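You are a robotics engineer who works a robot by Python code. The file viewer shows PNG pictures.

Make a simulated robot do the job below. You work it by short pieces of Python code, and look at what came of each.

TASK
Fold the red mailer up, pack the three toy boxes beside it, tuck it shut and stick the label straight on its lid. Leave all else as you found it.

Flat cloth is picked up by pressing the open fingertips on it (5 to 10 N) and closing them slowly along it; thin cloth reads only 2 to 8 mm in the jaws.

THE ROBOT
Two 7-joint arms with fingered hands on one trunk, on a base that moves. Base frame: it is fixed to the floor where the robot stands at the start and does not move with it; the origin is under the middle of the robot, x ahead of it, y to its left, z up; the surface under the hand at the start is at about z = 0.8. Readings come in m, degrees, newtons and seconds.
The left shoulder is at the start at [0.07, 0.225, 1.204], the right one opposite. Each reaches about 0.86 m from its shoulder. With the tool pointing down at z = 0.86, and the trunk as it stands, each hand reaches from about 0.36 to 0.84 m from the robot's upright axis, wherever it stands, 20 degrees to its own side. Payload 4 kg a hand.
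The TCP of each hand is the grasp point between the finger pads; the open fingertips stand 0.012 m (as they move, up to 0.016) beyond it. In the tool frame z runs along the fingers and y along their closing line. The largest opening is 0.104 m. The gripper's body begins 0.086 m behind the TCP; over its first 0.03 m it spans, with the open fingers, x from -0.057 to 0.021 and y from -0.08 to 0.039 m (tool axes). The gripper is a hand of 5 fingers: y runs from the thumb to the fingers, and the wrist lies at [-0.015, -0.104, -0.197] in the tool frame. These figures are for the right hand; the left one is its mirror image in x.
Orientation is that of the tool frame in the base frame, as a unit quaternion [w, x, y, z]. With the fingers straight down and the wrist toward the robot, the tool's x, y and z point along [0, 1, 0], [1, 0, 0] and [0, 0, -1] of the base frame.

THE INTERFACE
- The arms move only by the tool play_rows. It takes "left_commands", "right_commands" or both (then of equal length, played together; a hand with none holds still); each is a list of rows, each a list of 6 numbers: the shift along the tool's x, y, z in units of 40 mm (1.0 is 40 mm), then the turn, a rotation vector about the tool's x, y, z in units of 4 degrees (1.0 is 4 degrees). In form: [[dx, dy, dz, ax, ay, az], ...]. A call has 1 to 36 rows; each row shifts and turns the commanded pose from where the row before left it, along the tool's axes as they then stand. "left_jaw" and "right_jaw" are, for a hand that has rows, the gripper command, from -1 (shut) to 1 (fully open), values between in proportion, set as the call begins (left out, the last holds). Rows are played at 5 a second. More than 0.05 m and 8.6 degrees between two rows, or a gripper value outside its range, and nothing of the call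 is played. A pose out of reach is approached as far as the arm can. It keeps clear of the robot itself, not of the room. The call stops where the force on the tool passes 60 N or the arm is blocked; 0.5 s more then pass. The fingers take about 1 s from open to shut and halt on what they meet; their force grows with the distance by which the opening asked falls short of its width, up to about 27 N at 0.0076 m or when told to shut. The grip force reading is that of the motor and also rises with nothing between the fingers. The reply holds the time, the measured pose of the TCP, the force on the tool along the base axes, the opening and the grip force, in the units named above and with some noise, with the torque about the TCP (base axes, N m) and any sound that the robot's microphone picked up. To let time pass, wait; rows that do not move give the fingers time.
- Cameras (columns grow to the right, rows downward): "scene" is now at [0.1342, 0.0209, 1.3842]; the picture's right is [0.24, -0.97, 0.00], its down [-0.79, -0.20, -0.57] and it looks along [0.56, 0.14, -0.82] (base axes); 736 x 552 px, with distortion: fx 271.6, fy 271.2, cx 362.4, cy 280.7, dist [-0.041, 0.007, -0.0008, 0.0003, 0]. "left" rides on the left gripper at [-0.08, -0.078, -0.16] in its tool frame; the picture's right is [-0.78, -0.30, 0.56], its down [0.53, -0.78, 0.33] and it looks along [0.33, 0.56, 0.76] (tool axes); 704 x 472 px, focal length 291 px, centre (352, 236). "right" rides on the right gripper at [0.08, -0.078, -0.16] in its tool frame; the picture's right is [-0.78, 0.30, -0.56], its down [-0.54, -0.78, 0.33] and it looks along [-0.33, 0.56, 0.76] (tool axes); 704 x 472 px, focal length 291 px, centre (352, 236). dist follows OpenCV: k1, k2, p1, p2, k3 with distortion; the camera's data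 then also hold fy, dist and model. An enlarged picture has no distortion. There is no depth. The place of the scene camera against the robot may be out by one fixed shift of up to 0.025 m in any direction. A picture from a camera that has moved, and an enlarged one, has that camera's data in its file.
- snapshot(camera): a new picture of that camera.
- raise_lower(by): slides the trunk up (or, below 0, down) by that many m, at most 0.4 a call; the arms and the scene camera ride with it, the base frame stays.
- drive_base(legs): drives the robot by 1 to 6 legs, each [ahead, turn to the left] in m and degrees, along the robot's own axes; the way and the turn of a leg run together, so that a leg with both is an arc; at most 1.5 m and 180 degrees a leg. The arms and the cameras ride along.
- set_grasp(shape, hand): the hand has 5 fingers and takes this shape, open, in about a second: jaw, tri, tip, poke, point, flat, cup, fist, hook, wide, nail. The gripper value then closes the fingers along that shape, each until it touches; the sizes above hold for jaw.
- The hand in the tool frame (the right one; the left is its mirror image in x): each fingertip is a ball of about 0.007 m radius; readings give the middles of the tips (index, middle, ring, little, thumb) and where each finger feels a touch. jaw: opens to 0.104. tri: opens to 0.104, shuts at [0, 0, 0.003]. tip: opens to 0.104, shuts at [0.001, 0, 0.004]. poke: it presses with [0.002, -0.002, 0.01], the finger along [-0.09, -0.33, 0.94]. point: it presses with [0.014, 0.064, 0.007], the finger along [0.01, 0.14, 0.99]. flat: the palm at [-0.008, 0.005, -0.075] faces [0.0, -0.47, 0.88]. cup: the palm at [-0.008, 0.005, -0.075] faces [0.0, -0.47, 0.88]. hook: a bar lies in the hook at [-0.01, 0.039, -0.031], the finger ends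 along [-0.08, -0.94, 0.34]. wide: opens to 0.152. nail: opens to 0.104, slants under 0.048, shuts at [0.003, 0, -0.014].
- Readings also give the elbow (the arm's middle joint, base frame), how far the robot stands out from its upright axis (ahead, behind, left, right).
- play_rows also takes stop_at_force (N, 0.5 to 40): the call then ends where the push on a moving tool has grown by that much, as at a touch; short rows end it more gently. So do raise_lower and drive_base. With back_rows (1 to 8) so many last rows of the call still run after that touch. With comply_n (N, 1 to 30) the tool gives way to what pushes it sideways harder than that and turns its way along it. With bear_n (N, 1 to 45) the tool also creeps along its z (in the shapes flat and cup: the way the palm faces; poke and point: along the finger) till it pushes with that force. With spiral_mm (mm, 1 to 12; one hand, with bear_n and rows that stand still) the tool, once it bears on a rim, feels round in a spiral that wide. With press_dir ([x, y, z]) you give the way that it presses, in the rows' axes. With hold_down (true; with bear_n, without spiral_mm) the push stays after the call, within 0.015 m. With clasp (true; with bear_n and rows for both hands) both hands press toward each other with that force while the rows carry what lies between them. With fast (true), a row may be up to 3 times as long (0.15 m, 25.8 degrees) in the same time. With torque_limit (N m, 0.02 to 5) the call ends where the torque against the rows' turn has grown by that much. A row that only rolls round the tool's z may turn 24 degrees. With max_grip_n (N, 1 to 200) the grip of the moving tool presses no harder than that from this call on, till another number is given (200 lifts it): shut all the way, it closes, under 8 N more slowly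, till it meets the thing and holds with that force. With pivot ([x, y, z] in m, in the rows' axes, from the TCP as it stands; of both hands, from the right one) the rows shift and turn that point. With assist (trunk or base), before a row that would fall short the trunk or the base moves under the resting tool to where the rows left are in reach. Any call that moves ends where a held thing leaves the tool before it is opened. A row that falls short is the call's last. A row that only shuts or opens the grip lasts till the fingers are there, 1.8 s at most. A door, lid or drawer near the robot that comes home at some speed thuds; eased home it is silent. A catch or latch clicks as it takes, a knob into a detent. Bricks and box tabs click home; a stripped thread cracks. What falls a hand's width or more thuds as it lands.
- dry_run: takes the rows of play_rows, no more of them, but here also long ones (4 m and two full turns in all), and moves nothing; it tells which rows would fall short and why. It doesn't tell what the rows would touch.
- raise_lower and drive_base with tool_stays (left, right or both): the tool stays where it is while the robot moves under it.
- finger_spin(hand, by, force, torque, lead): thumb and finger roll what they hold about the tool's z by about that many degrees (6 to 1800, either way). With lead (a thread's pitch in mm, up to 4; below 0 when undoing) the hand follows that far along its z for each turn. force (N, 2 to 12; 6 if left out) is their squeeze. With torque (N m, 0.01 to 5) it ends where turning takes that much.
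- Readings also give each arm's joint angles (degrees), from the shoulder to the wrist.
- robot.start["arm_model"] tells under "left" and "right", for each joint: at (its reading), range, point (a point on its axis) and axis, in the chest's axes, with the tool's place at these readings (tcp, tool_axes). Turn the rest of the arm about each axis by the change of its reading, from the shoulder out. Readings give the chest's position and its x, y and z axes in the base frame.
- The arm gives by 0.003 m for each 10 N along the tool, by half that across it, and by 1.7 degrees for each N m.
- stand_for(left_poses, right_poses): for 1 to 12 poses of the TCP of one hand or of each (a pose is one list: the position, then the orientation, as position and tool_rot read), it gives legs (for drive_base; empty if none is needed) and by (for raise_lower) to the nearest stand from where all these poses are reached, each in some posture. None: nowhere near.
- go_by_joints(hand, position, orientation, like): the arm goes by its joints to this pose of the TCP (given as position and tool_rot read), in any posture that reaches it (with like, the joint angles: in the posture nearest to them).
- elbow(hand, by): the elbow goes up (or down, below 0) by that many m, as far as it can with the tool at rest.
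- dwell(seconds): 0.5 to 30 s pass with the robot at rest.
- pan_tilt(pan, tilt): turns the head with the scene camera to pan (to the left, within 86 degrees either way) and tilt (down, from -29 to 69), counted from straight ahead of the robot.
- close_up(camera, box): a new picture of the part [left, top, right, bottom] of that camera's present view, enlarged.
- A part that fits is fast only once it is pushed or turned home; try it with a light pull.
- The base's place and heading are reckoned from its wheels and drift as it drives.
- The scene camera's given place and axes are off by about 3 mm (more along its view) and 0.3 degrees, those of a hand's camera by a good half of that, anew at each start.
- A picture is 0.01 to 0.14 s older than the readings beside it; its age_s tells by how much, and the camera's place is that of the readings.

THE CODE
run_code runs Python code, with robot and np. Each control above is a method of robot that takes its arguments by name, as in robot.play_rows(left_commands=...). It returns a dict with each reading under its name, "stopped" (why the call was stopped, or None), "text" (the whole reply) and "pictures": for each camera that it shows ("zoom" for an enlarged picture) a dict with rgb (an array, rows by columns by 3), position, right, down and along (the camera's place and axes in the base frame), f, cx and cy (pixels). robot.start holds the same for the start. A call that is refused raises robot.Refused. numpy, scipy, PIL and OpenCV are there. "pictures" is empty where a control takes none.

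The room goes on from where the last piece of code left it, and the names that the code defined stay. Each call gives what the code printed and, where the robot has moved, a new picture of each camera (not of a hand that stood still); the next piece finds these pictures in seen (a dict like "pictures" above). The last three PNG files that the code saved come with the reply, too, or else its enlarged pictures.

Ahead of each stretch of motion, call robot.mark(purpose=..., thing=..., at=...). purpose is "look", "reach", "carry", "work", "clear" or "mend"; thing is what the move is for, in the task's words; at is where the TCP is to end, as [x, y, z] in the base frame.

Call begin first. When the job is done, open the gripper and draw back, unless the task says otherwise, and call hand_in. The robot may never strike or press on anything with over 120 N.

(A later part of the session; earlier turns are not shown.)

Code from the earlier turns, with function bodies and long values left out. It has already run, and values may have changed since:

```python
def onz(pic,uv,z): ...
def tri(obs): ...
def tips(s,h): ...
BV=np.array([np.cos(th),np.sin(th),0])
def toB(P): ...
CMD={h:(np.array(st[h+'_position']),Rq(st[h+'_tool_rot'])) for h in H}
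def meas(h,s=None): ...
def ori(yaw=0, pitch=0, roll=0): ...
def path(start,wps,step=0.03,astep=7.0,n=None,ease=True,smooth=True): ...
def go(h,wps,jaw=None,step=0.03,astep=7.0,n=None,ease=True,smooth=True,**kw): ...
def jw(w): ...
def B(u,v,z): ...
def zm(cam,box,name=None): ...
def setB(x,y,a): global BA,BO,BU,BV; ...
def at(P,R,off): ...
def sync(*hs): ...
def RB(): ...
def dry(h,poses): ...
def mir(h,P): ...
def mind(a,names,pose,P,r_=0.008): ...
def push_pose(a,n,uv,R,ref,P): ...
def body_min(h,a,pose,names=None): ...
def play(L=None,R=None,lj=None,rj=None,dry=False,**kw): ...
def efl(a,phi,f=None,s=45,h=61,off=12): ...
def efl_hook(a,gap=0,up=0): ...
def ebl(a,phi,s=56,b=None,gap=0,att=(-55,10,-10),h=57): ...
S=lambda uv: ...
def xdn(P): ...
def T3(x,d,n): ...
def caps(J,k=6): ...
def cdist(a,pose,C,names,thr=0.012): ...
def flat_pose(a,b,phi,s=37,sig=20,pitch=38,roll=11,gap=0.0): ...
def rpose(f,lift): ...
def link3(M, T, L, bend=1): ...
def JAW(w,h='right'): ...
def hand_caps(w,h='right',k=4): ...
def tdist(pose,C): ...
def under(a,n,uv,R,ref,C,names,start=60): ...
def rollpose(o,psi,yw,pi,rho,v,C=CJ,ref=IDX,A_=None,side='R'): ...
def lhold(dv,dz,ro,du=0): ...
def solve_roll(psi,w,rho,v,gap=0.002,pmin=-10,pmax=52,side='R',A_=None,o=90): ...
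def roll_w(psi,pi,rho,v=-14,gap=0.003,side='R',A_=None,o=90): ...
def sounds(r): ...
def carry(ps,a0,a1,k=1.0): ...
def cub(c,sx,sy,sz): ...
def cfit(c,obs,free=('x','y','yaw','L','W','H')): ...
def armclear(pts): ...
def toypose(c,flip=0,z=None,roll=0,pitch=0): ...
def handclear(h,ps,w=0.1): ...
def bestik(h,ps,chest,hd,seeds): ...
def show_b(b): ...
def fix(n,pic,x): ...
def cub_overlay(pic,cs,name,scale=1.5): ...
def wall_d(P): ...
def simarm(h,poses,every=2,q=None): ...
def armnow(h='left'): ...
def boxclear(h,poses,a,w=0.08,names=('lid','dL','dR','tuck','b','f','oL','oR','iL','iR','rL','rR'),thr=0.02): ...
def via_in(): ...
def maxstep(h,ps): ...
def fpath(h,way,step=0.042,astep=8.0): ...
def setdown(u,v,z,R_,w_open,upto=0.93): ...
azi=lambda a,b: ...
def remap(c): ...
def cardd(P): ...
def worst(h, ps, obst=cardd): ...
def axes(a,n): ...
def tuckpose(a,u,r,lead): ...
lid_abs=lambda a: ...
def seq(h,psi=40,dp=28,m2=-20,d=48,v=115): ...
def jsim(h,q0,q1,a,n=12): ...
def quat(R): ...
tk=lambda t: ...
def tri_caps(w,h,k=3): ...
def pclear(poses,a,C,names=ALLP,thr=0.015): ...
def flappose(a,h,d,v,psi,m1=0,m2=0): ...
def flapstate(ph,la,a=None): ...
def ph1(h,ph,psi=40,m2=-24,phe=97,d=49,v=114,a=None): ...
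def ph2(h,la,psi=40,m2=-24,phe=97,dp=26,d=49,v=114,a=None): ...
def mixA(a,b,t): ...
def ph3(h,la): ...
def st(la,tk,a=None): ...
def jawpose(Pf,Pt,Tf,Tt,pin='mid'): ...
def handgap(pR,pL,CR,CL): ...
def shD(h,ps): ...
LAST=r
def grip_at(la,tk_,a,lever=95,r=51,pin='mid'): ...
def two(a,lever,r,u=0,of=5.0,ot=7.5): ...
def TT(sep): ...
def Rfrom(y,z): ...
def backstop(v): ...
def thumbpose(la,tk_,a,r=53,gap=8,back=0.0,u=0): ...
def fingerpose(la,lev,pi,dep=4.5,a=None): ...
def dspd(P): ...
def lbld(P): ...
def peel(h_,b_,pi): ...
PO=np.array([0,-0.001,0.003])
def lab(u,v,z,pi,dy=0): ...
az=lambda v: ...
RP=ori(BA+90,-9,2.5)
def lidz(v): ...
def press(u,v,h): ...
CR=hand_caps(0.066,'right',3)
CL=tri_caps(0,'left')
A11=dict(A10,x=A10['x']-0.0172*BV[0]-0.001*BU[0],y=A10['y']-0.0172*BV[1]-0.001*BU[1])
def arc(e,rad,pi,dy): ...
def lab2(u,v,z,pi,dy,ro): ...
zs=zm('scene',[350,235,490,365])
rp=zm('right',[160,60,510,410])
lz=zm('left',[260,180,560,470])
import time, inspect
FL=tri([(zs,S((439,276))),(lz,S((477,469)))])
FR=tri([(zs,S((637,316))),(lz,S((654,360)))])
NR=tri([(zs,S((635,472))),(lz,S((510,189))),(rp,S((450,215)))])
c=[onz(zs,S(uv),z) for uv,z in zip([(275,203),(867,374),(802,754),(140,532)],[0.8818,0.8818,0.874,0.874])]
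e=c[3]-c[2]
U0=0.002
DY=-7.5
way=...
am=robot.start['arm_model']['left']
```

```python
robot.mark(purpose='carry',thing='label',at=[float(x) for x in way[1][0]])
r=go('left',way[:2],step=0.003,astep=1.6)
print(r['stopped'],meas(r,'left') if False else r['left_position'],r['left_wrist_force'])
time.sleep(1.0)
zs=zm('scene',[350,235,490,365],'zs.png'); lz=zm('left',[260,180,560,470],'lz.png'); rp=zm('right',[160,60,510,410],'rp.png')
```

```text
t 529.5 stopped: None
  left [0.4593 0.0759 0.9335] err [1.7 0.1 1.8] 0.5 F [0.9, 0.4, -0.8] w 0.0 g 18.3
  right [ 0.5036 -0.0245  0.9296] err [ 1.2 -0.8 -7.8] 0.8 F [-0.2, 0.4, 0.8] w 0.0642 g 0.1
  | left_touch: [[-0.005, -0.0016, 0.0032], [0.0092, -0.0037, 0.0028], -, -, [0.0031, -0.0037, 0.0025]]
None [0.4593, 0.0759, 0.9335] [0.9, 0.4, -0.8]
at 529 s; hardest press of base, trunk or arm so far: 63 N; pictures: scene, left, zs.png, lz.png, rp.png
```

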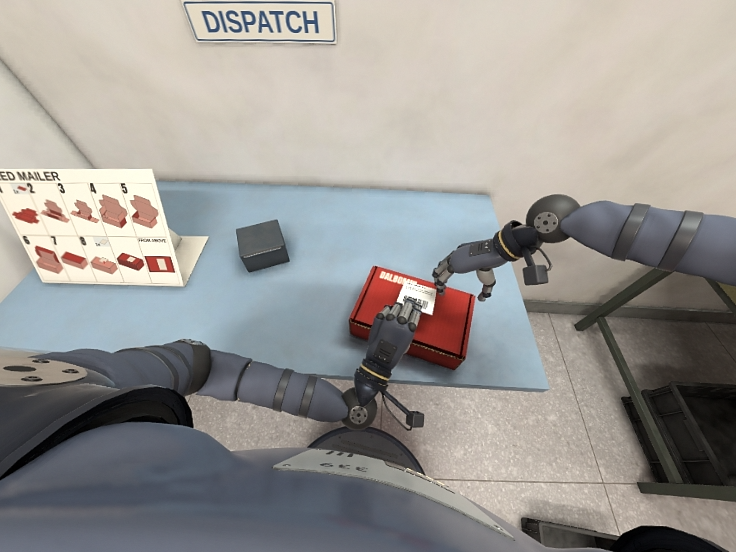

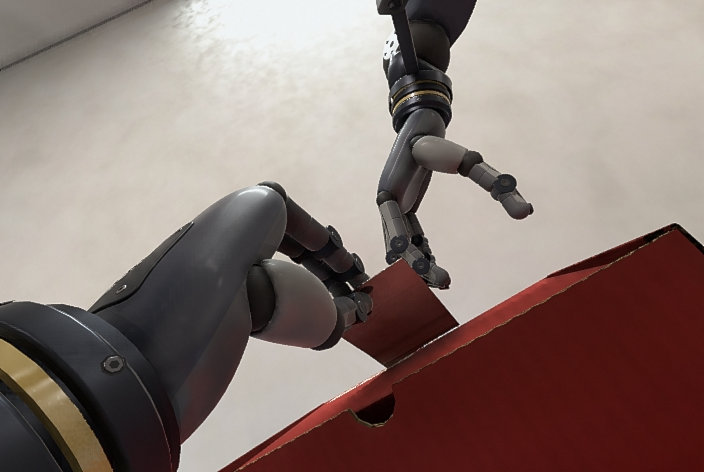

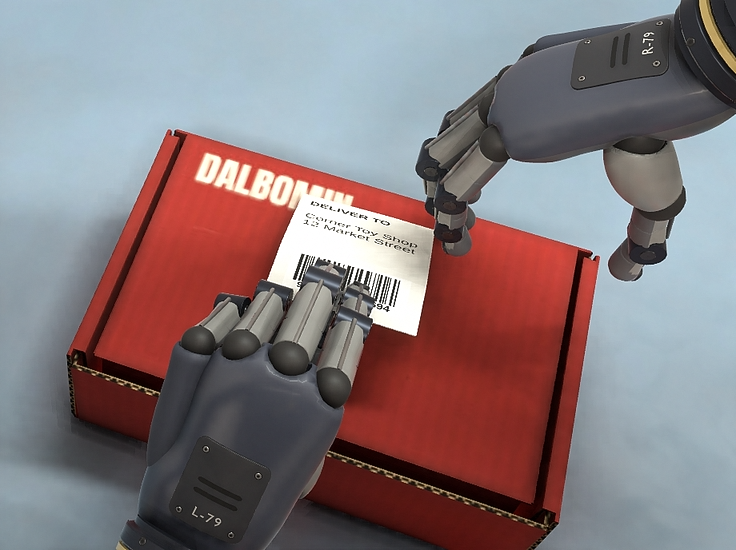

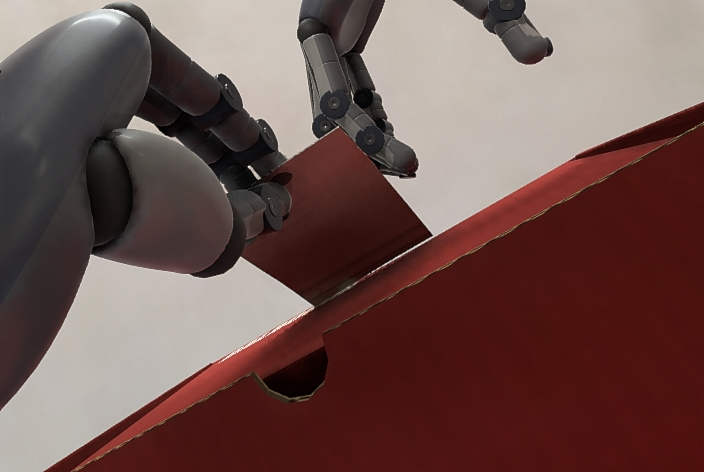

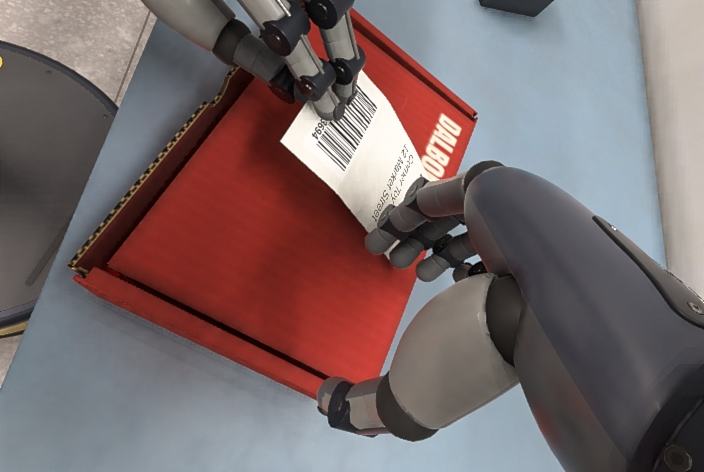

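```python
print(zs['rgb'].shape,lz['rgb'].shape)
z2=zm('scene',[395,272,445,322],'z2.png')
FL=onz(zs,(302.5,193),0.8815); FR=onz(zs,(435,229),0.8815)
print(toB(FL),toB(FR)); e=FL-FR; print(np.linalg.norm(e),np.degrees(np.arctan2(e[1],e[0]))-90)
FRt=tri([(zs,(435,229)),(lz,(432,236))]); print(toB(FRt[0]),FRt[1])
NR=tri([(zs,(416.5,335.5)),(lz,(338,126)),(rp,(279.5,141))]); print(toB(NR[0]),NR[1])
e=FRt[0]-NR[0]; print(np.linalg.norm(e),np.degrees(np.arctan2(e[1],e[0])))
```

```text
(550, 736, 3) (472, 704, 3)
[-0.0382  0.063   0.8815] [0.0387 0.0645 0.8815]
0.07689885235126942 -12.997286512831863
[0.0386 0.063  0.8836] [0.0001, 0.0001]
[ 0.0378 -0.0401  0.9357] [0.0012, 0.0006, 0.0011]
0.11545986043466833 -14.581638144568325
at 529 s; hardest press of base, trunk or arm so far: 63 N; pictures: z2.png
```

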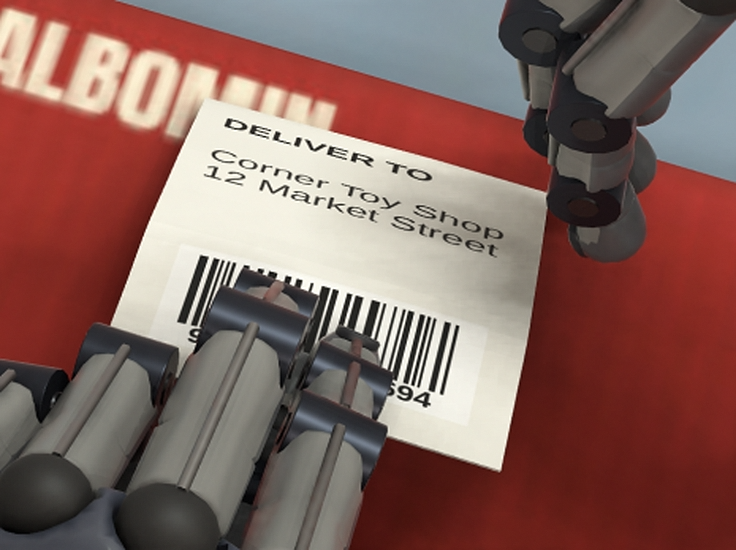

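```python
for (v,z,pi) in [(-0.0345,0.9125,64),(-0.036,0.906,55),(-0.036,0.902,50),(-0.036,0.899,45),(-0.035,0.898,40)]:
    P=lab2(U0,v,z,pi,DY,3.0)
    print(v,z,pi,dry('left',[P]),'shD',shD('left',P))
    for w in (0.0,0.014,0.02):
        C=tri_caps(w,'left')
        try: print('   w',w,pclear([P],A11,C,thr=0.02))
        except Exception as e: print('err',e)
    print('   gap',[ (vv,handgap(press(0,vv,0.005),P,CR,CL)[0]) for vv in (0.046,0.03,0.02,0.01)])
```

```text
-0.0345 0.9125 64 every row is in reach shD 0.397
   w 0.0 {'thb/f': (15.7, 0)}
   w 0.014 {'thb/f': (12.4, 0), 'thb/lid': (15.8, 0), 'thb/tuck': (18.5, 0)}
   w 0.02 {'thb/f': (11.0, 0), 'thb/lid': (13.2, 0), 'thb/tuck': (16.8, 0)}
   gap [(0.046, 0.044), (0.03, 0.028), (0.02, 0.018), (0.01, 0.009)]
-0.036 0.906 55 every row is in reach shD 0.375
   w 0.0 {'thb/f': (16.9, 0), 'thb/lid': (16.2, 0)}
   w 0.014 {'thb/f': (13.8, 0), 'thb/lid': (10.7, 0), 'thb/tuck': (17.2, 0)}
   w 0.02 {'thb/f': (11.9, 0), 'thb/lid': (8.4, 0), 'thb/tuck': (15.0, 0)}
   gap [(0.046, 0.044), (0.03, 0.028), (0.02, 0.019), (0.01, 0.009)]
-0.036 0.902 50 every row is in reach shD 0.365
   w 0.0 {'thb/f': (17.3, 0), 'thb/lid': (12.7, 0)}
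   w 0.014 {'thb/f': (13.4, 0), 'thb/lid': (7.6, 0), 'thb/tuck': (15.8, 0)}
   w 0.02 {'thb/f': (11.6, 0), 'thb/lid': (5.4, 0), 'thb/tuck': (13.6, 0)}
   gap [(0.046, 0.043), (0.03, 0.028), (0.02, 0.018), (0.01, 0.008)]
-0.036 0.899 45 every row is in reach shD 0.356
   w 0.0 {'thb/f': (18.1, 0), 'thb/lid': (10.2, 0)}
   w 0.014 {'thb/f': (14.0, 0), 'thb/lid': (5.5, 0), 'thb/tuck': (15.3, 0)}
   w 0.02 {'thb/f': (12.3, 0), 'thb/lid': (3.6, 0), 'thb/tuck': (13.3, 0)}
   gap [(0.046, 0.042), (0.03, 0.026), (0.02, 0.016), (0.01, 0.007)]
-0.035 0.898 40 every row is in reach shD 0.347
   w 0.0 {'idx/lid': (18.5, 0), 'mid/lid': (18.5, 0), 'thb/lid': (9.7, 0)}
   w 0.014 {'thb/f': (16.8, 0), 'thb/lid': (5.5, 0), 'thb/tuck': (17.2, 0)}
   w 0.02 {'thb/f': (15.1, 0), 'thb/lid': (3.7, 0), 'thb/tuck': (15.3, 0)}
   gap [(0.046, 0.039), (0.03, 0.023), (0.02, 0.013), (0.01, 0.004)]
at 529 s; hardest press of base, trunk or arm so far: 63 N; pictures: scene
```

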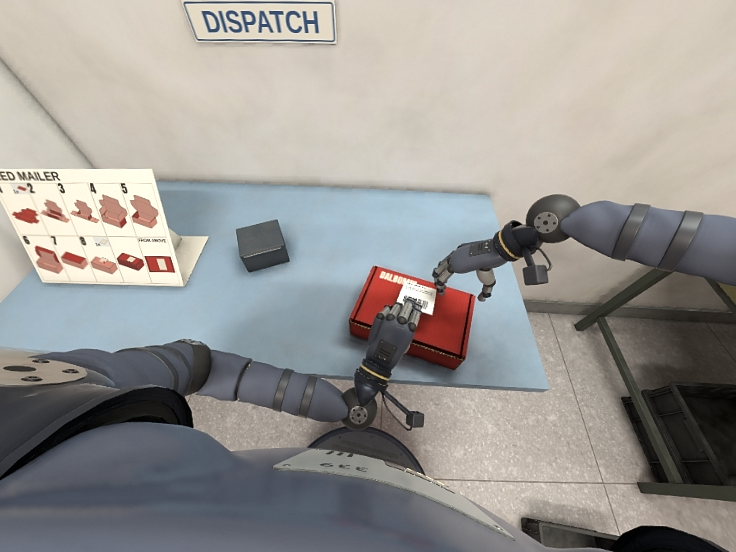

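```python
way=[lab2(U0,-0.0330,0.921,71,DY,3.2),lab2(U0,-0.0352,0.912,63,DY,2.8),lab2(U0,-0.0355,0.9045,55,DY,2.6)]
robot.mark(purpose='carry',thing='label',at=[float(x) for x in way[-1][0]])
r=go('left',way,step=0.004,astep=3.0)
time.sleep(1.0)
zs=zm('scene',[350,235,490,365],'zs.png'); lz=zm('left',[260,180,560,470],'lz.png'); rp=zm('right',[160,60,510,410],'rp.png')
print(toB(np.array(r['left_position'])))
```

```text
t 531.9 stopped: None
  left [0.4543 0.0753 0.9082] err [ 1.7 -1.7  1.2] 0.7 F [0.2, 0.2, 0.1] w 0.0 g 18.3
  right [ 0.5037 -0.0245  0.9295] err [ 1.3 -0.8 -7.9] 0.8 F [0.7, 0.2, 0.0] w 0.0642 g 0.0
  | left_touch: [[-0.0054, -0.002, 0.0031], [0.0105, -0.0038, 0.0029], -, -, [0.0032, -0.0032, 0.0029]]
[ 0.0031 -0.0353  0.9082]
at 532 s; hardest press of base, trunk or arm so far: 63 N; pictures: scene, left, zs.png, lz.png, rp.png
```

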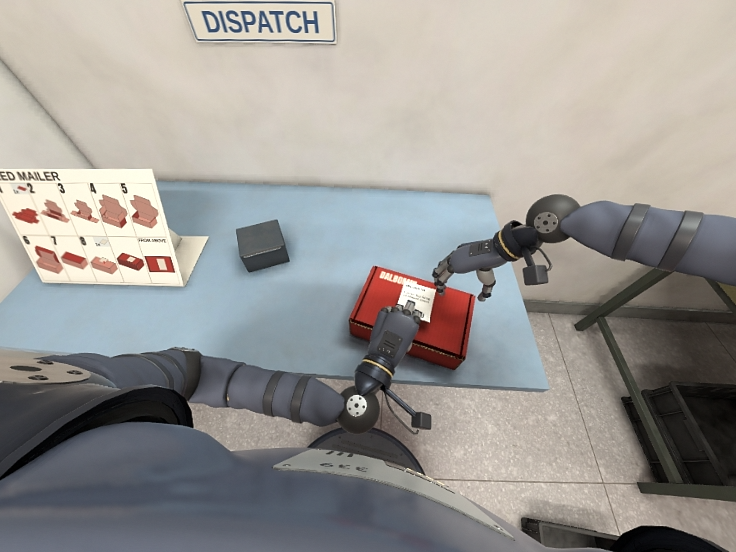

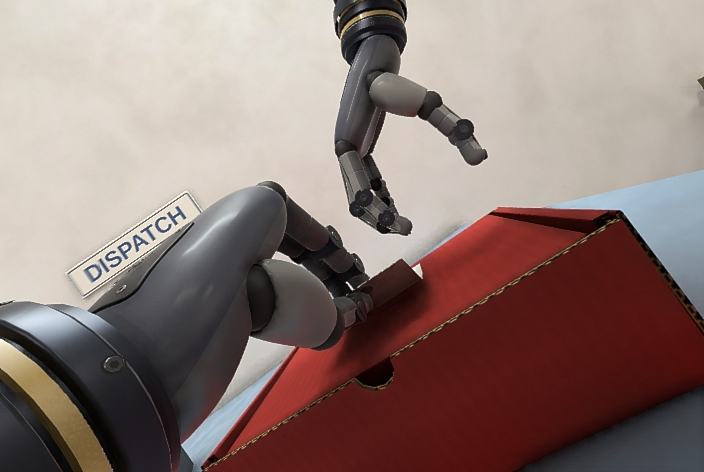

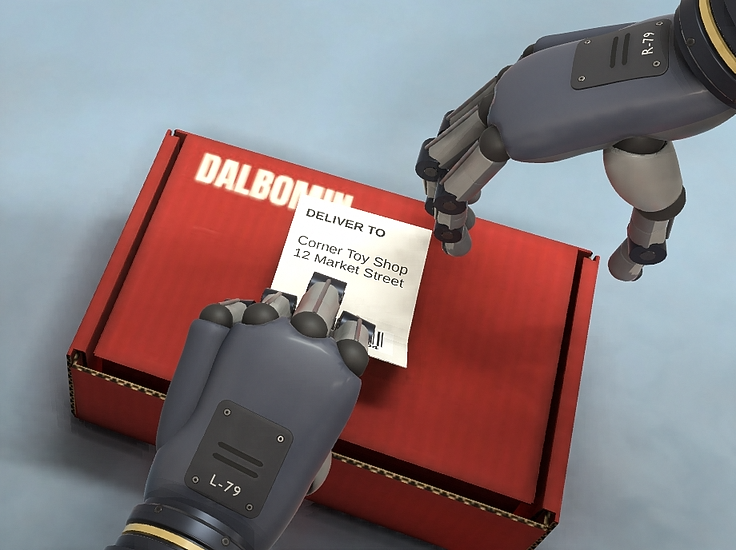

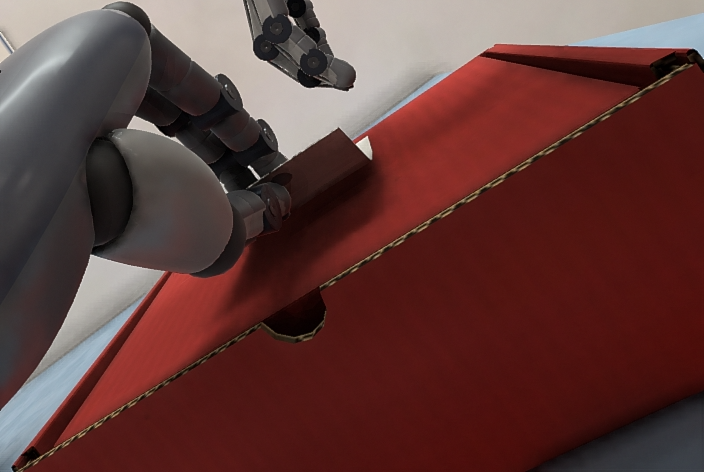

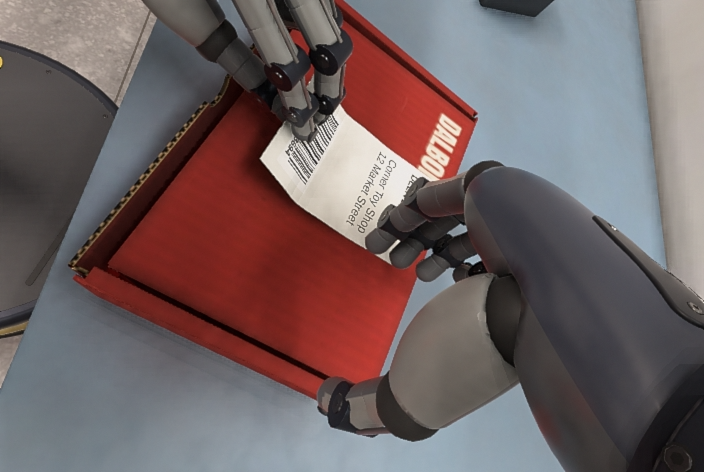

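```python
z2=zm('scene',[390,275,444,329],'z2.png')
import cv2
def edges(pic,p0,p1,z,half=7,n=25,sgn=1):
    im=pic['rgb'].astype(float); g=im[...,1]+im[...,2]
    p0=np.array(p0,float);p1=np.array(p1,float); d=(p1-p0)/np.linalg.norm(p1-p0); nn=np.array([-d[1],d[0]])
    out=[]
    from scipy.ndimage import map_coordinates
    for t in np.linspace(0,1,n):
        c=p0+(p1-p0)*t; s=np.arange(-half,half+.01,0.25); q=c+s[:,None]*nn
        v=map_coordinates(g,[q[:,1],q[:,0]],order=1); gr=np.abs(np.gradient(v)); k=gr.argmax()
        lo,hi=max(0,k-6),min(len(s),k+7); sc=(s[lo:hi]*gr[lo:hi]).sum()/gr[lo:hi].sum()
        out.append(c+sc*nn)
    return np.array(out)
def lineB(pic,px,zf):
    P=[]
    for uv in px:
        p=onz(pic,uv,0.88)
        for _ in range(2): p=onz(pic,uv,zf(toB(p)[1]))
        P.append(toB(p)[:2])
    P=np.array(P); c=P.mean(0); U,s_,Vt=np.linalg.svd(P-c); d=Vt[0]
    a=(np.degrees(np.arctan2(d[1],d[0]))+45)%90-45
    return np.round(c*1000,1),round(a,2),round(s_[1]/np.sqrt(len(P))*1000,2)
lf=lambda v:lidz(v)+0.0004
print('far',lineB(zs,edges(zs,(358,209),(428,228),0),lf))
print('left',lineB(zs,edges(zs,(294,214),(278,262),0),lf))
print('right',lineB(zs,edges(zs,(431,238),(420,290),0),lf))
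print('corners',toB(onz(zs,(302,193.5),0.8812)),toB(onz(zs,(433,229.5),0.8812)))
```

```text
far (array([14.8, 63.2]), np.float64(0.19), np.float64(0.06))
left (array([-39.,  31.]), np.float64(0.36), np.float64(0.06))
right (array([37.6, 40.6]), np.float64(0.77), np.float64(0.06))
corners [-0.0384  0.0627  0.8812] [0.0377 0.064  0.8812]
at 532 s; hardest press of base, trunk or arm so far: 63 N; pictures: z2.png
```

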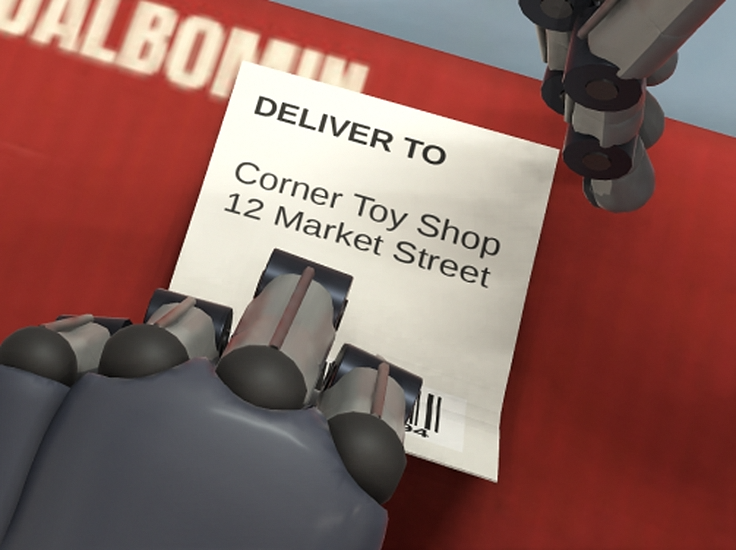

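```python
K=tri([(zs,(411,336)),(lz,(372,160)),(rp,(297,204))]); print('kink',toB(K[0]),K[1])
P=press(0.0,0.038,0.014)
robot.mark(purpose='reach',thing='label',at=[float(x) for x in P[0]])
r=go('right',[press(0.02,0.041,0.032),P],step=0.014)
print([np.round(toB(t),4) for t in tips(LAST,'right')])
robot.mark(purpose='work',thing='label',at=[float(x) for x in press(0,0.038,0.003)[0]])
r=play(R=[P]*8,bear_n=14,hold_down=True)
print([np.round(toB(t),4) for t in tips(LAST,'right')])
print(r['text'][-600:])
zs=zm('scene',[350,235,490,365],'zs.png'); lz=zm('left',[260,180,560,470],'lz.png'); rp=zm('right',[160,60,510,410],'rp.png')
```

```text
kink [ 0.0388 -0.0139  0.8878] [0.0022, 0.0011, 0.0016]
t 533.5 stopped: None
  left [0.4543 0.0753 0.9083] err [ 1.7 -1.7  1.3] 0.7 F [1.0, 0.1, -0.2] w 0.0 g 18.4
  right [0.5055 0.0259 0.9035] err [-1.3 -0.8 -7.5] 0.9 F [-0.1, -0.2, 0.3] w 0.0642 g 0.0
  | left_touch: [[-0.0056, -0.003, 0.0023], [0.011, -0.0043, 0.0031], -, -, [0.0031, -0.0028, 0.0038]]
[array([-0.0005,  0.0204,  0.8938]), array([0.0004, 0.0373, 0.8927]), array([-0.0008,  0.0534,  0.8947]), array([-0.0046,  0.0695,  0.9071]), array([0.0796, 0.0256, 0.9065])]
t 535.6 stopped: None
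  left [0.4541 0.0755 0.9084] err [ 1.5 -1.5  1.4] 0.7 F [2.4, -0.1, -1.0] w 0.0 g 17.4
  right [0.5056 0.0248 0.8968] err [-0.1  0.1  4.1] 1.3 F [-2.0, -0.9, 14.1] w 0.0639 g 0.1
  | left_mean force: [2.02, -0.14, -1.43]
  | left_touch: [[-0.0053, -0.0016, 0.0023], [0.0096, -0.004, 0.0034], -, -, [0.0039, -0.0047, 0.0031]]
  | right_mean force: [-0.91, -0.13, 11.62]
  | right_touch: [[0.0089, 0.043, 0.0113], [-0.0149, 0.0385, 0.0109], -, -, -]
[array([0.0003, 0.0208, 0.8878]), array([0.0012, 0.0377, 0.8869]), array([0.0001, 0.0538, 0.889 ]), array([-0.0035,  0.0698,  0.9015]), array([0.0807, 0.026 , 0.899 ])]
34]]
right_touch: [[0.0089, 0.043, 0.0113], [-0.0149, 0.0385, 0.0109], -, -, -]
right_joint angles: [91.2, 33.9, -115.3, 98.8, 105.1, -39.6, -28.7]
right_elbow: [0.3401, -0.2833, 1.2321]
right joints allow a turn about the tool's z of: [10.0, -150.0]
trunk travel left (down, up): [-0.733, 0.207]
robot x, y, heading: [0.0499, 0.1593, -8.4]
stands out: [0.544, 0.27, 0.411, 0.471]
chest position: [0.0461, 0.1583, 1.2369]
chest axes: [[0.9901, -0.1403, 0.001], [0.1403, 0.9901, 0.0], [-0.001, 0.0001, 1.0]]
head pan, tilt: [14.0, 54.9]
hardest press of base, trunk or arm so far: 63 N
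stops so far: 1
at 536 s; hardest press of base, trunk or arm so far: 63 N; pictures: scene, right, zs.png, lz.png, rp.png
```

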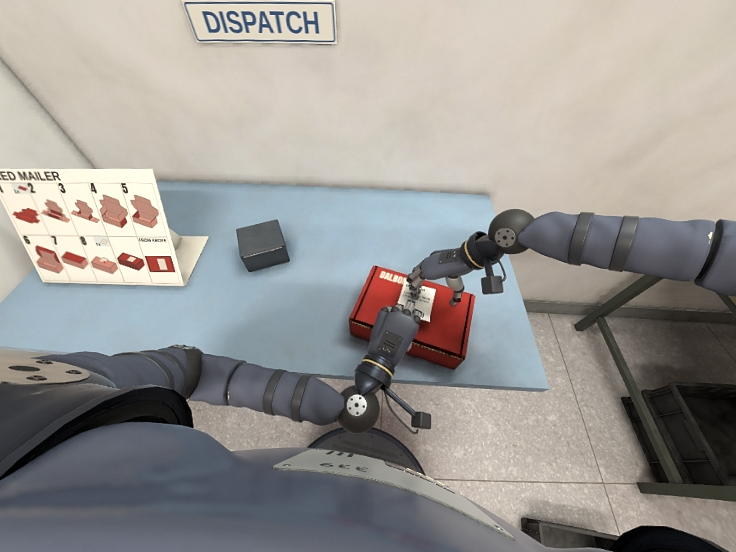

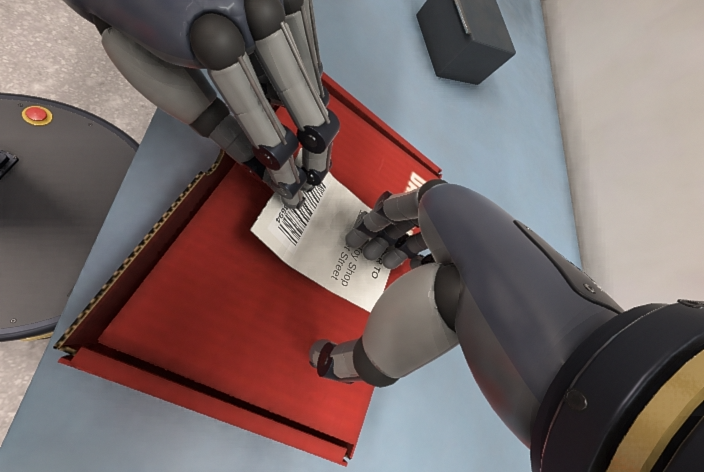

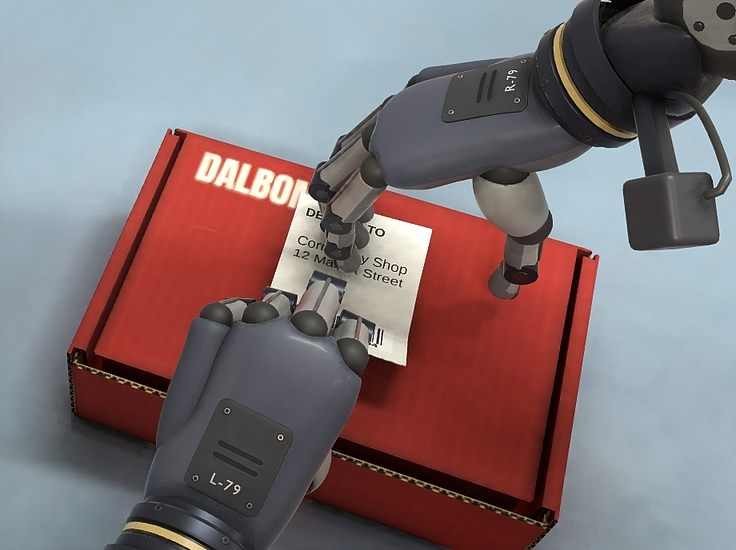

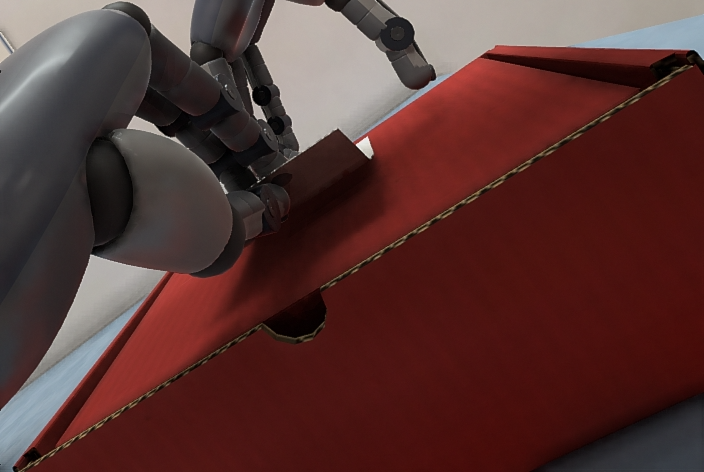

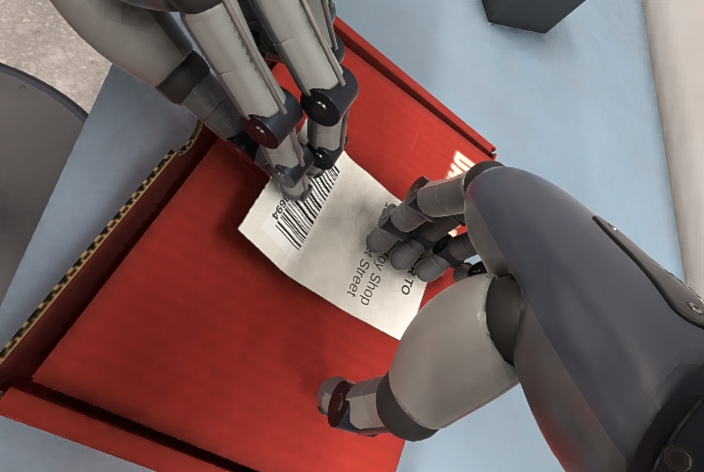

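```python
robot.mark(purpose='clear',thing='label',at=[float(x) for x in CMD['left'][0]])
r=play(L=[CMD['left']]*2,lj=jw(0.022))
print(r['left_fingertips'],r['left_touch'],r['right_wrist_force'])
time.sleep(0.5)
zs=zm('scene',[350,235,490,365],'zs.png'); lz=zm('left',[290,230,470,370],'lz.png'); rp=zm('right',[200,110,400,310],'rp.png')
```

```text
t 538.3 stopped: None
  left [0.4547 0.0755 0.9081] err [ 2.1 -1.5  1.1] 0.5 F [-0.8, -0.9, 0.0] w 0.0213 g 0.1
  right [0.5053 0.0252 0.8964] err [-0.4  0.5  3.7] 1.4 F [-1.1, 0.8, 15.2] w 0.0633 g 0.1
  | left_mean force: [1.67, -0.07, -0.76]
  | right_mean force: [-1.62, 0.24, 13.91]
  | right_touch: [-, [-0.0159, 0.0391, 0.0114], -, -, -]
Traceback (most recent call last):
  File "code244", line 3, in <module>
    print(r['left_fingertips'],r['left_touch'],r['right_wrist_force'])
                               ~^^^^^^^^^^^^^^
KeyError: 'left_touch'
at 538 s; hardest press of base, trunk or arm so far: 63 N; pictures: scene, left
```

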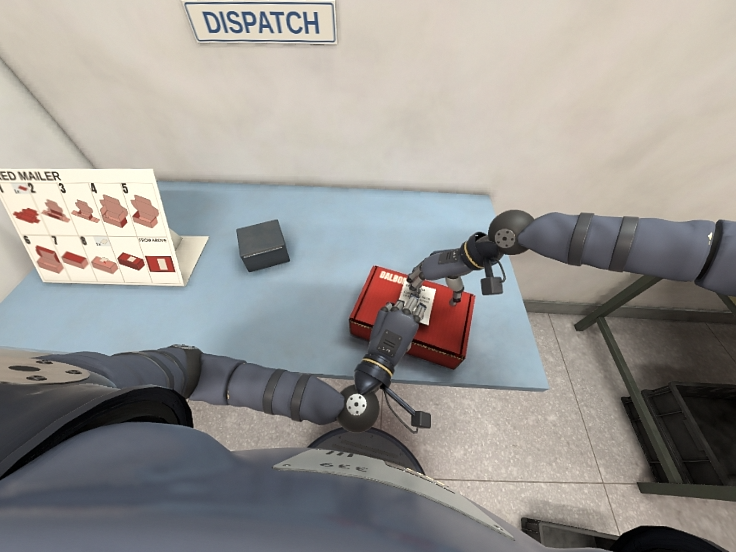

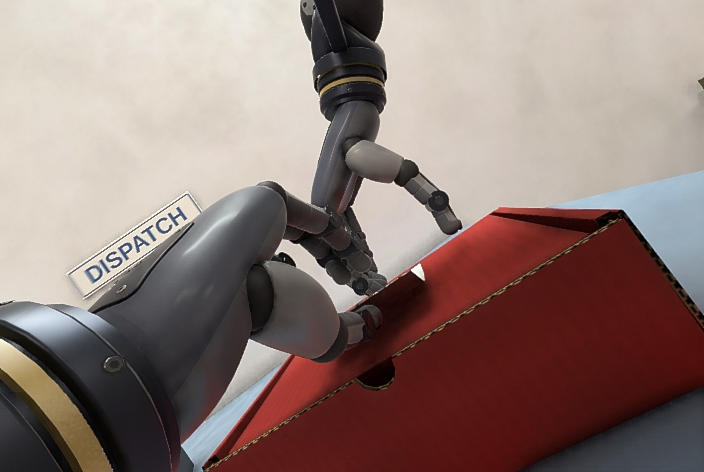

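```python
zs=zm('scene',[350,235,490,365],'zs.png'); lz=zm('left',[290,230,470,370],'lz.png'); rp=zm('right',[200,110,400,310],'rp.png')
print([np.round(toB(t),4) for t in tips(LAST,'left')])
```

```text
[array([ 0.0131, -0.023 ,  0.9201]), array([-0.0034, -0.021 ,  0.9203]), array([-0.028 , -0.0804,  0.9353]), array([-0.0405, -0.0848,  0.9384]), array([ 0.0011, -0.0434,  0.8912])]
at 538 s; hardest press of base, trunk or arm so far: 63 N; pictures: zs.png, lz.png, rp.png
```

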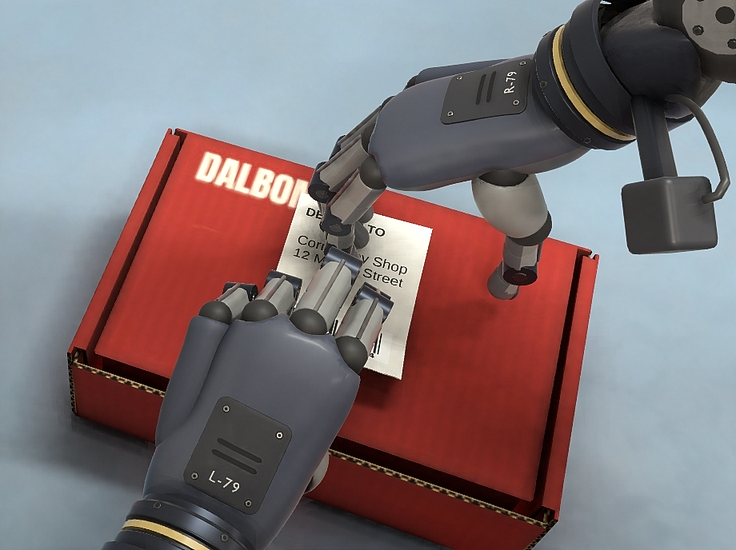

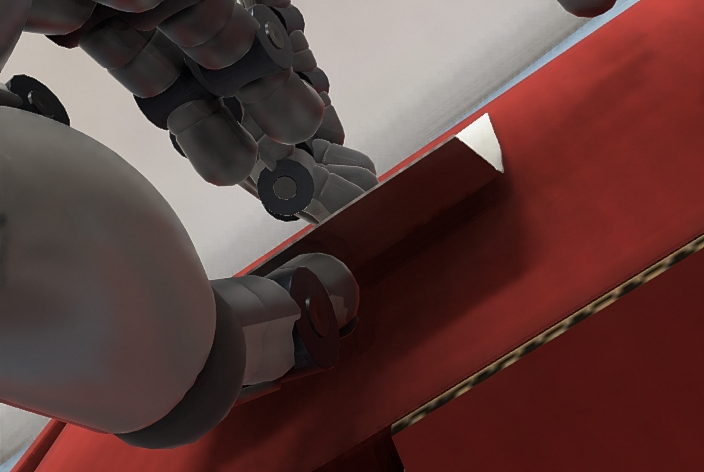

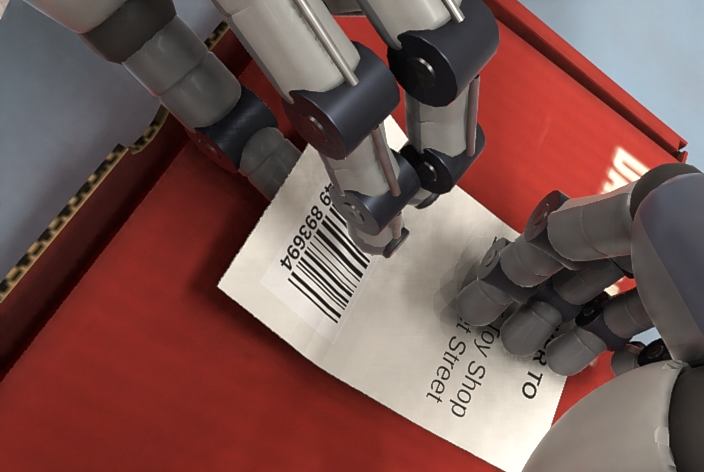

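```python
p0,R0=CMD['left']
P=(p0-BV*0.024+np.array([0,0,0.005]),R0)
robot.mark(purpose='clear',thing='label',at=[float(x) for x in P[0]])
r=play(L=path(CMD['left'],[P],n=6,ease=False),stop_at_force=3)
print(r['stopped'])
zs=zm('scene',[350,235,490,365],'zs.png'); lz=zm('left',[290,230,470,370],'lz.png'); rp=zm('right',[160,60,460,360],'rp.png')
```

```text
t 540.0 stopped: None
  left [0.4301 0.082  0.9135] err [ 0.8 -0.8  1.5] 0.5 F [-0.7, -0.9, -0.1] w 0.021 g 0.1
  right [0.5055 0.0251 0.8968] err [-0.2  0.4  4.1] 1.4 F [-0.9, -2.1, 14.8] w 0.0636 g 0.1
  | right_touch: [-, [-0.015, 0.0394, 0.0118], -, -, -]
None
at 540 s; hardest press of base, trunk or arm so far: 63 N; pictures: scene, left, zs.png, lz.png, rp.png
```

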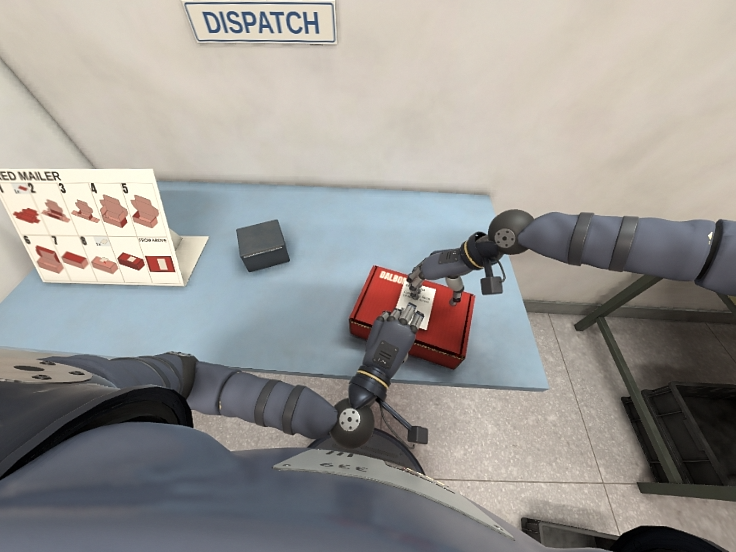

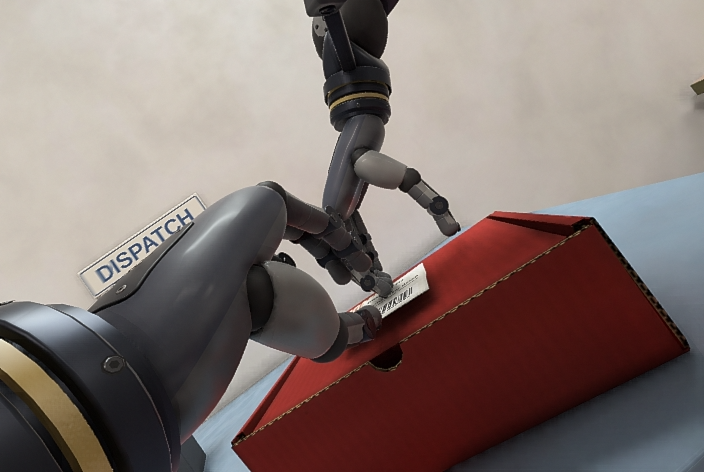

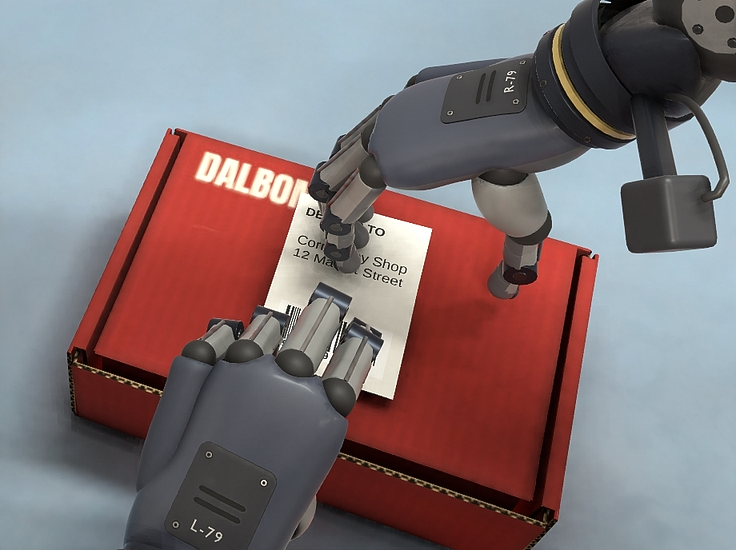

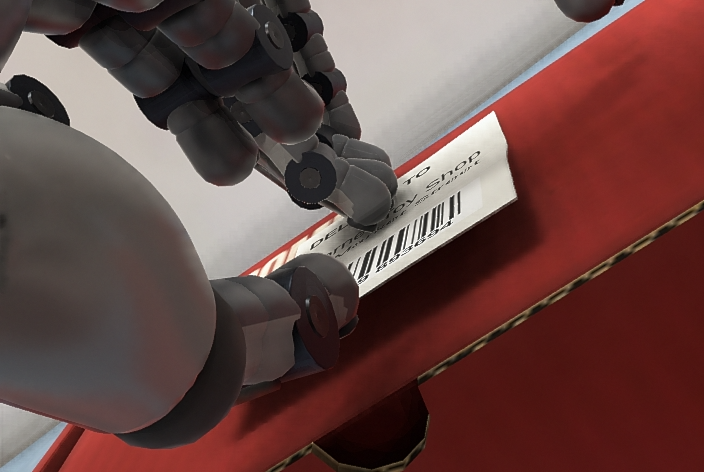

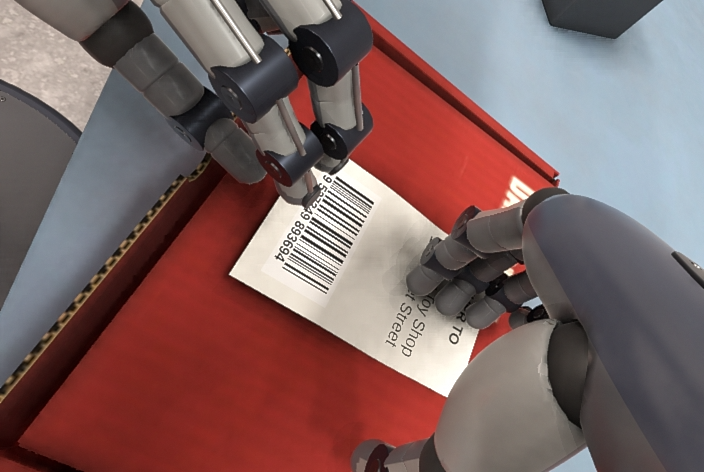

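```python
sync('right'); print(CMD['right'][0]); RH=(np.array(LAST['right_position']),RP)
TL=np.array([0.0014,-0.008,0.0016])
def lp(u,v,h,pi=35,dy=-7.0): return at(B(u,v,lidz(v)+0.007+h),ori(BA+dy,pi),TL)
C0=tri_caps(0.0,'left')
for pi in (25,30,35,40):
    print('pitch',pi)
    for (u,v) in [(0,-0.012),(0,-0.02),(0.012,-0.015),(0.031,-0.046),(-0.031,-0.046)]:
        P=lp(u,v,0,pi)
        low=sorted([((P[0]+P[1]@c)[2]-r_-lidz(toB(P[0]+P[1]@c)[1]),n) for n,c,r_ in C0])[:4]
        print('  ',u,v,handgap(RH,P,CR,C0),[(round(a*1000,1),n) for a,n in low],shD('left',P))
P=lp(0,-0.04,0)
for (u,v) in [(0,0.02),(0,0.012),(0.015,0.015),(-0.015,0.015),(0.03,0.055),(-0.03,0.055)]:
    print(u,v,handgap(press(u,v,0),P,CR,C0))
print([n for n,_,_ in CR][-12:])
```

```text
[0.5055 0.0251 0.8968]
pitch 25
   0 -0.012 (-0.006, 'idx', 'mid') [(np.float64(-1.4), 'thb'), (np.float64(3.3), 'mid'), (np.float64(4.4), 'idx'), (np.float64(4.8), 'thb')] 0.357
   0 -0.02 (-0.0, 'idx', 'mid') [(np.float64(-1.4), 'thb'), (np.float64(3.3), 'mid'), (np.float64(4.4), 'idx'), (np.float64(4.8), 'thb')] 0.352
   0.012 -0.015 (-0.002, 'idx', 'ring') [(np.float64(-1.4), 'thb'), (np.float64(3.3), 'mid'), (np.float64(4.4), 'idx'), (np.float64(4.8), 'thb')] 0.361
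   0.031 -0.046 (0.033, 'idx', 'ring') [(np.float64(-1.4), 'thb'), (np.float64(3.3), 'mid'), (np.float64(4.4), 'idx'), (np.float64(4.8), 'thb')] 0.354
   -0.031 -0.046 (0.027, 'idx', 'mid') [(np.float64(-1.4), 'thb'), (np.float64(3.3), 'mid'), (np.float64(4.4), 'idx'), (np.float64(4.8), 'thb')] 0.322
pitch 30
   0 -0.012 (-0.003, 'idx', 'mid') [(np.float64(-1.3), 'thb'), (np.float64(4.1), 'thb'), (np.float64(4.6), 'mid'), (np.float64(5.6), 'idx')] 0.359
   0 -0.02 (0.003, 'idx', 'mid') [(np.float64(-1.3), 'thb'), (np.float64(4.1), 'thb'), (np.float64(4.6), 'mid'), (np.float64(5.6), 'idx')] 0.354
   0.012 -0.015 (0.002, 'idx', 'ring') [(np.float64(-1.3), 'thb'), (np.float64(4.1), 'thb'), (np.float64(4.6), 'mid'), (np.float64(5.6), 'idx')] 0.363
   0.031 -0.046 (0.036, 'idx', 'ring') [(np.float64(-1.3), 'thb'), (np.float64(4.1), 'thb'), (np.float64(4.6), 'mid'), (np.float64(5.6), 'idx')] 0.357
   -0.031 -0.046 (0.031, 'idx', 'mid') [(np.float64(-1.3), 'thb'), (np.float64(4.1), 'thb'), (np.float64(4.6), 'mid'), (np.float64(5.6), 'idx')] 0.326
pitch 35
   0 -0.012 (-0.001, 'idx', 'mid') [(np.float64(-1.3), 'thb'), (np.float64(3.3), 'thb'), (np.float64(5.9), 'mid'), (np.float64(6.8), 'idx')] 0.363
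   0 -0.02 (0.006, 'idx', 'mid') [(np.float64(-1.3), 'thb'), (np.float64(3.3), 'thb'), (np.float64(5.9), 'mid'), (np.float64(6.8), 'idx')] 0.359
   0.012 -0.015 (0.006, 'idx', 'ring') [(np.float64(-1.3), 'thb'), (np.float64(3.3), 'thb'), (np.float64(5.9), 'mid'), (np.float64(6.8), 'idx')] 0.367
   0.031 -0.046 (0.04, 'idx', 'ring') [(np.float64(-1.3), 'thb'), (np.float64(3.3), 'thb'), (np.float64(5.9), 'mid'), (np.float64(6.8), 'idx')] 0.362
   -0.031 -0.046 (0.036, 'idx', 'mid') [(np.float64(-1.3), 'thb'), (np.float64(3.3), 'thb'), (np.float64(5.9), 'mid'), (np.float64(6.8), 'idx')] 0.332
pitch 40
   0 -0.012 (0.001, 'idx', 'mid') [(np.float64(-1.3), 'thb'), (np.float64(2.5), 'thb'), (np.float64(6.4), 'thb'), (np.float64(7.1), 'mid')] 0.37
   0 -0.02 (0.009, 'idx', 'mid') [(np.float64(-1.3), 'thb'), (np.float64(2.5), 'thb'), (np.float64(6.4), 'thb'), (np.float64(7.1), 'mid')] 0.366
   0.012 -0.015 (0.008, 'idx', 'mid') [(np.float64(-1.3), 'thb'), (np.float64(2.5), 'thb'), (np.float64(6.4), 'thb'), (np.float64(7.1), 'mid')] 0.374
   0.031 -0.046 (0.043, 'idx', 'mid') [(np.float64(-1.3), 'thb'), (np.float64(2.5), 'thb'), (np.float64(6.4), 'thb'), (np.float64(7.1), 'mid')] 0.37
   -0.031 -0.046 (0.039, 'idx', 'mid') [(np.float64(-1.3), 'thb'), (np.float64(2.5), 'thb'), (np.float64(6.4), 'thb'), (np.float64(7.1), 'mid')] 0.34
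0 0.02 (0.009, 'idx', 'mid')
0 0.012 (0.002, 'idx', 'mid')
0.015 0.015 (0.004, 'idx', 'mid')
-0.015 0.015 (0.009, 'idx', 'ring')
0.03 0.055 (0.045, 'idx', 'mid')
-0.03 0.055 (0.051, 'idx', 'ring')
['thb', 'thb', 'thb', 'thb', 'thb', 'wrist', 'flange', 'cam', 'palm1', 'palm2', 'heel1', 'heel2']
at 540 s; hardest press of base, trunk or arm so far: 63 N; pictures: none, as the robot has not moved
```

```python
p0,R0=CMD['left']
P1=lp(0,-0.031,0.012,38)
way=[(p0+np.array([0,0,0.010])+BV*0.004,ori(BA-7,49)),P1]
ps=fpath('left',way,0.012,5.0)
C1=tri_caps(0.015,'left')
print(len(ps),[handgap(RH,p,CR,C1)[0] for p in ps],[np.round(toB(p[0]+p[1]@TL),3) for p in ps])
robot.mark(purpose='reach',thing='label',at=[float(x) for x in P1[0]])
r=play(L=ps,lj=-1,max_grip_n=8)
print([np.round(toB(t),4) for t in tips(LAST,'left')])
robot.mark(purpose='work',thing='label',at=[float(x) for x in lp(0,-0.04,0,38)[0]])
P2=lp(0,-0.031,0.003,38)
r=play(L=path(CMD['left'],[P2],n=2,ease=False)+[P2]*6,bear_n=13,press_dir=[float(x) for x in P2[1].T@np.array([0,0,-1.0])])
print([np.round(toB(t),4) for t in tips(LAST,'left')])
zs=zm('scene',[350,235,490,365],'zs.png'); lz=zm('left',[260,180,560,470],'lz.png'); rp=zm('right',[160,60,460,360],'rp.png')
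```

```text
6 [0.053, 0.049, 0.041, 0.031, 0.02, 0.013] [array([-0.   , -0.064,  0.91 ]), array([-0.   , -0.061,  0.915]), array([-0.   , -0.056,  0.914]), array([-0.   , -0.047,  0.91 ]), array([-0.   , -0.037,  0.901]), array([-0.   , -0.031,  0.895])]
t 541.7 stopped: None
  left [0.4637 0.0715 0.9025] err [ 0.  -2.5  1.3] 0.5 F [0.6, 0.4, -0.8] w 0.0 g 8.0
  right [0.5054 0.0248 0.897 ] err [-0.1 -0.3  0.2] 0.1 F [-1.8, -2.3, 14.8] w 0.0636 g 0.0
  | right_touch: [-, [-0.0154, 0.0383, 0.0116], -, -, -]
[array([ 0.0145, -0.0199,  0.9021]), array([-0.004 , -0.0195,  0.9028]), array([-0.0261, -0.0651,  0.9459]), array([-0.0364, -0.0672,  0.9492]), array([ 0.0042, -0.0266,  0.8992])]
t 543.6 stopped: None
  left [0.4611 0.0724 0.8864] err [-1.3  0.9  3.3] 0.9 F [-1.8, 3.5, 12.8] w 0.0 g 8.0
  right [0.5054 0.0244 0.897 ] err [-0.1 -0.7  0.2] 0.4 F [0.5, -3.3, 14.3] w 0.0639 g 0.0
  | left_mean force: [-2.65, 3.24, 11.79]
  | left_touch: [-, -, -, -, [-0.0007, 0.0017, 0.0069]]
  | right_mean force: [-0.23, -2.81, 14.0]
  | right_touch: [-, [-0.0154, 0.0406, 0.0123], -, -, -]
[array([ 0.0141, -0.0208,  0.8868]), array([-0.0035, -0.0196,  0.8869]), array([-0.0265, -0.0685,  0.9341]), array([-0.0394, -0.0724,  0.9375]), array([ 0.0042, -0.0268,  0.8862])]
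at 544 s; hardest press of base, trunk or arm so far: 63 N; pictures: scene, left, zs.png, lz.png, rp.png
```

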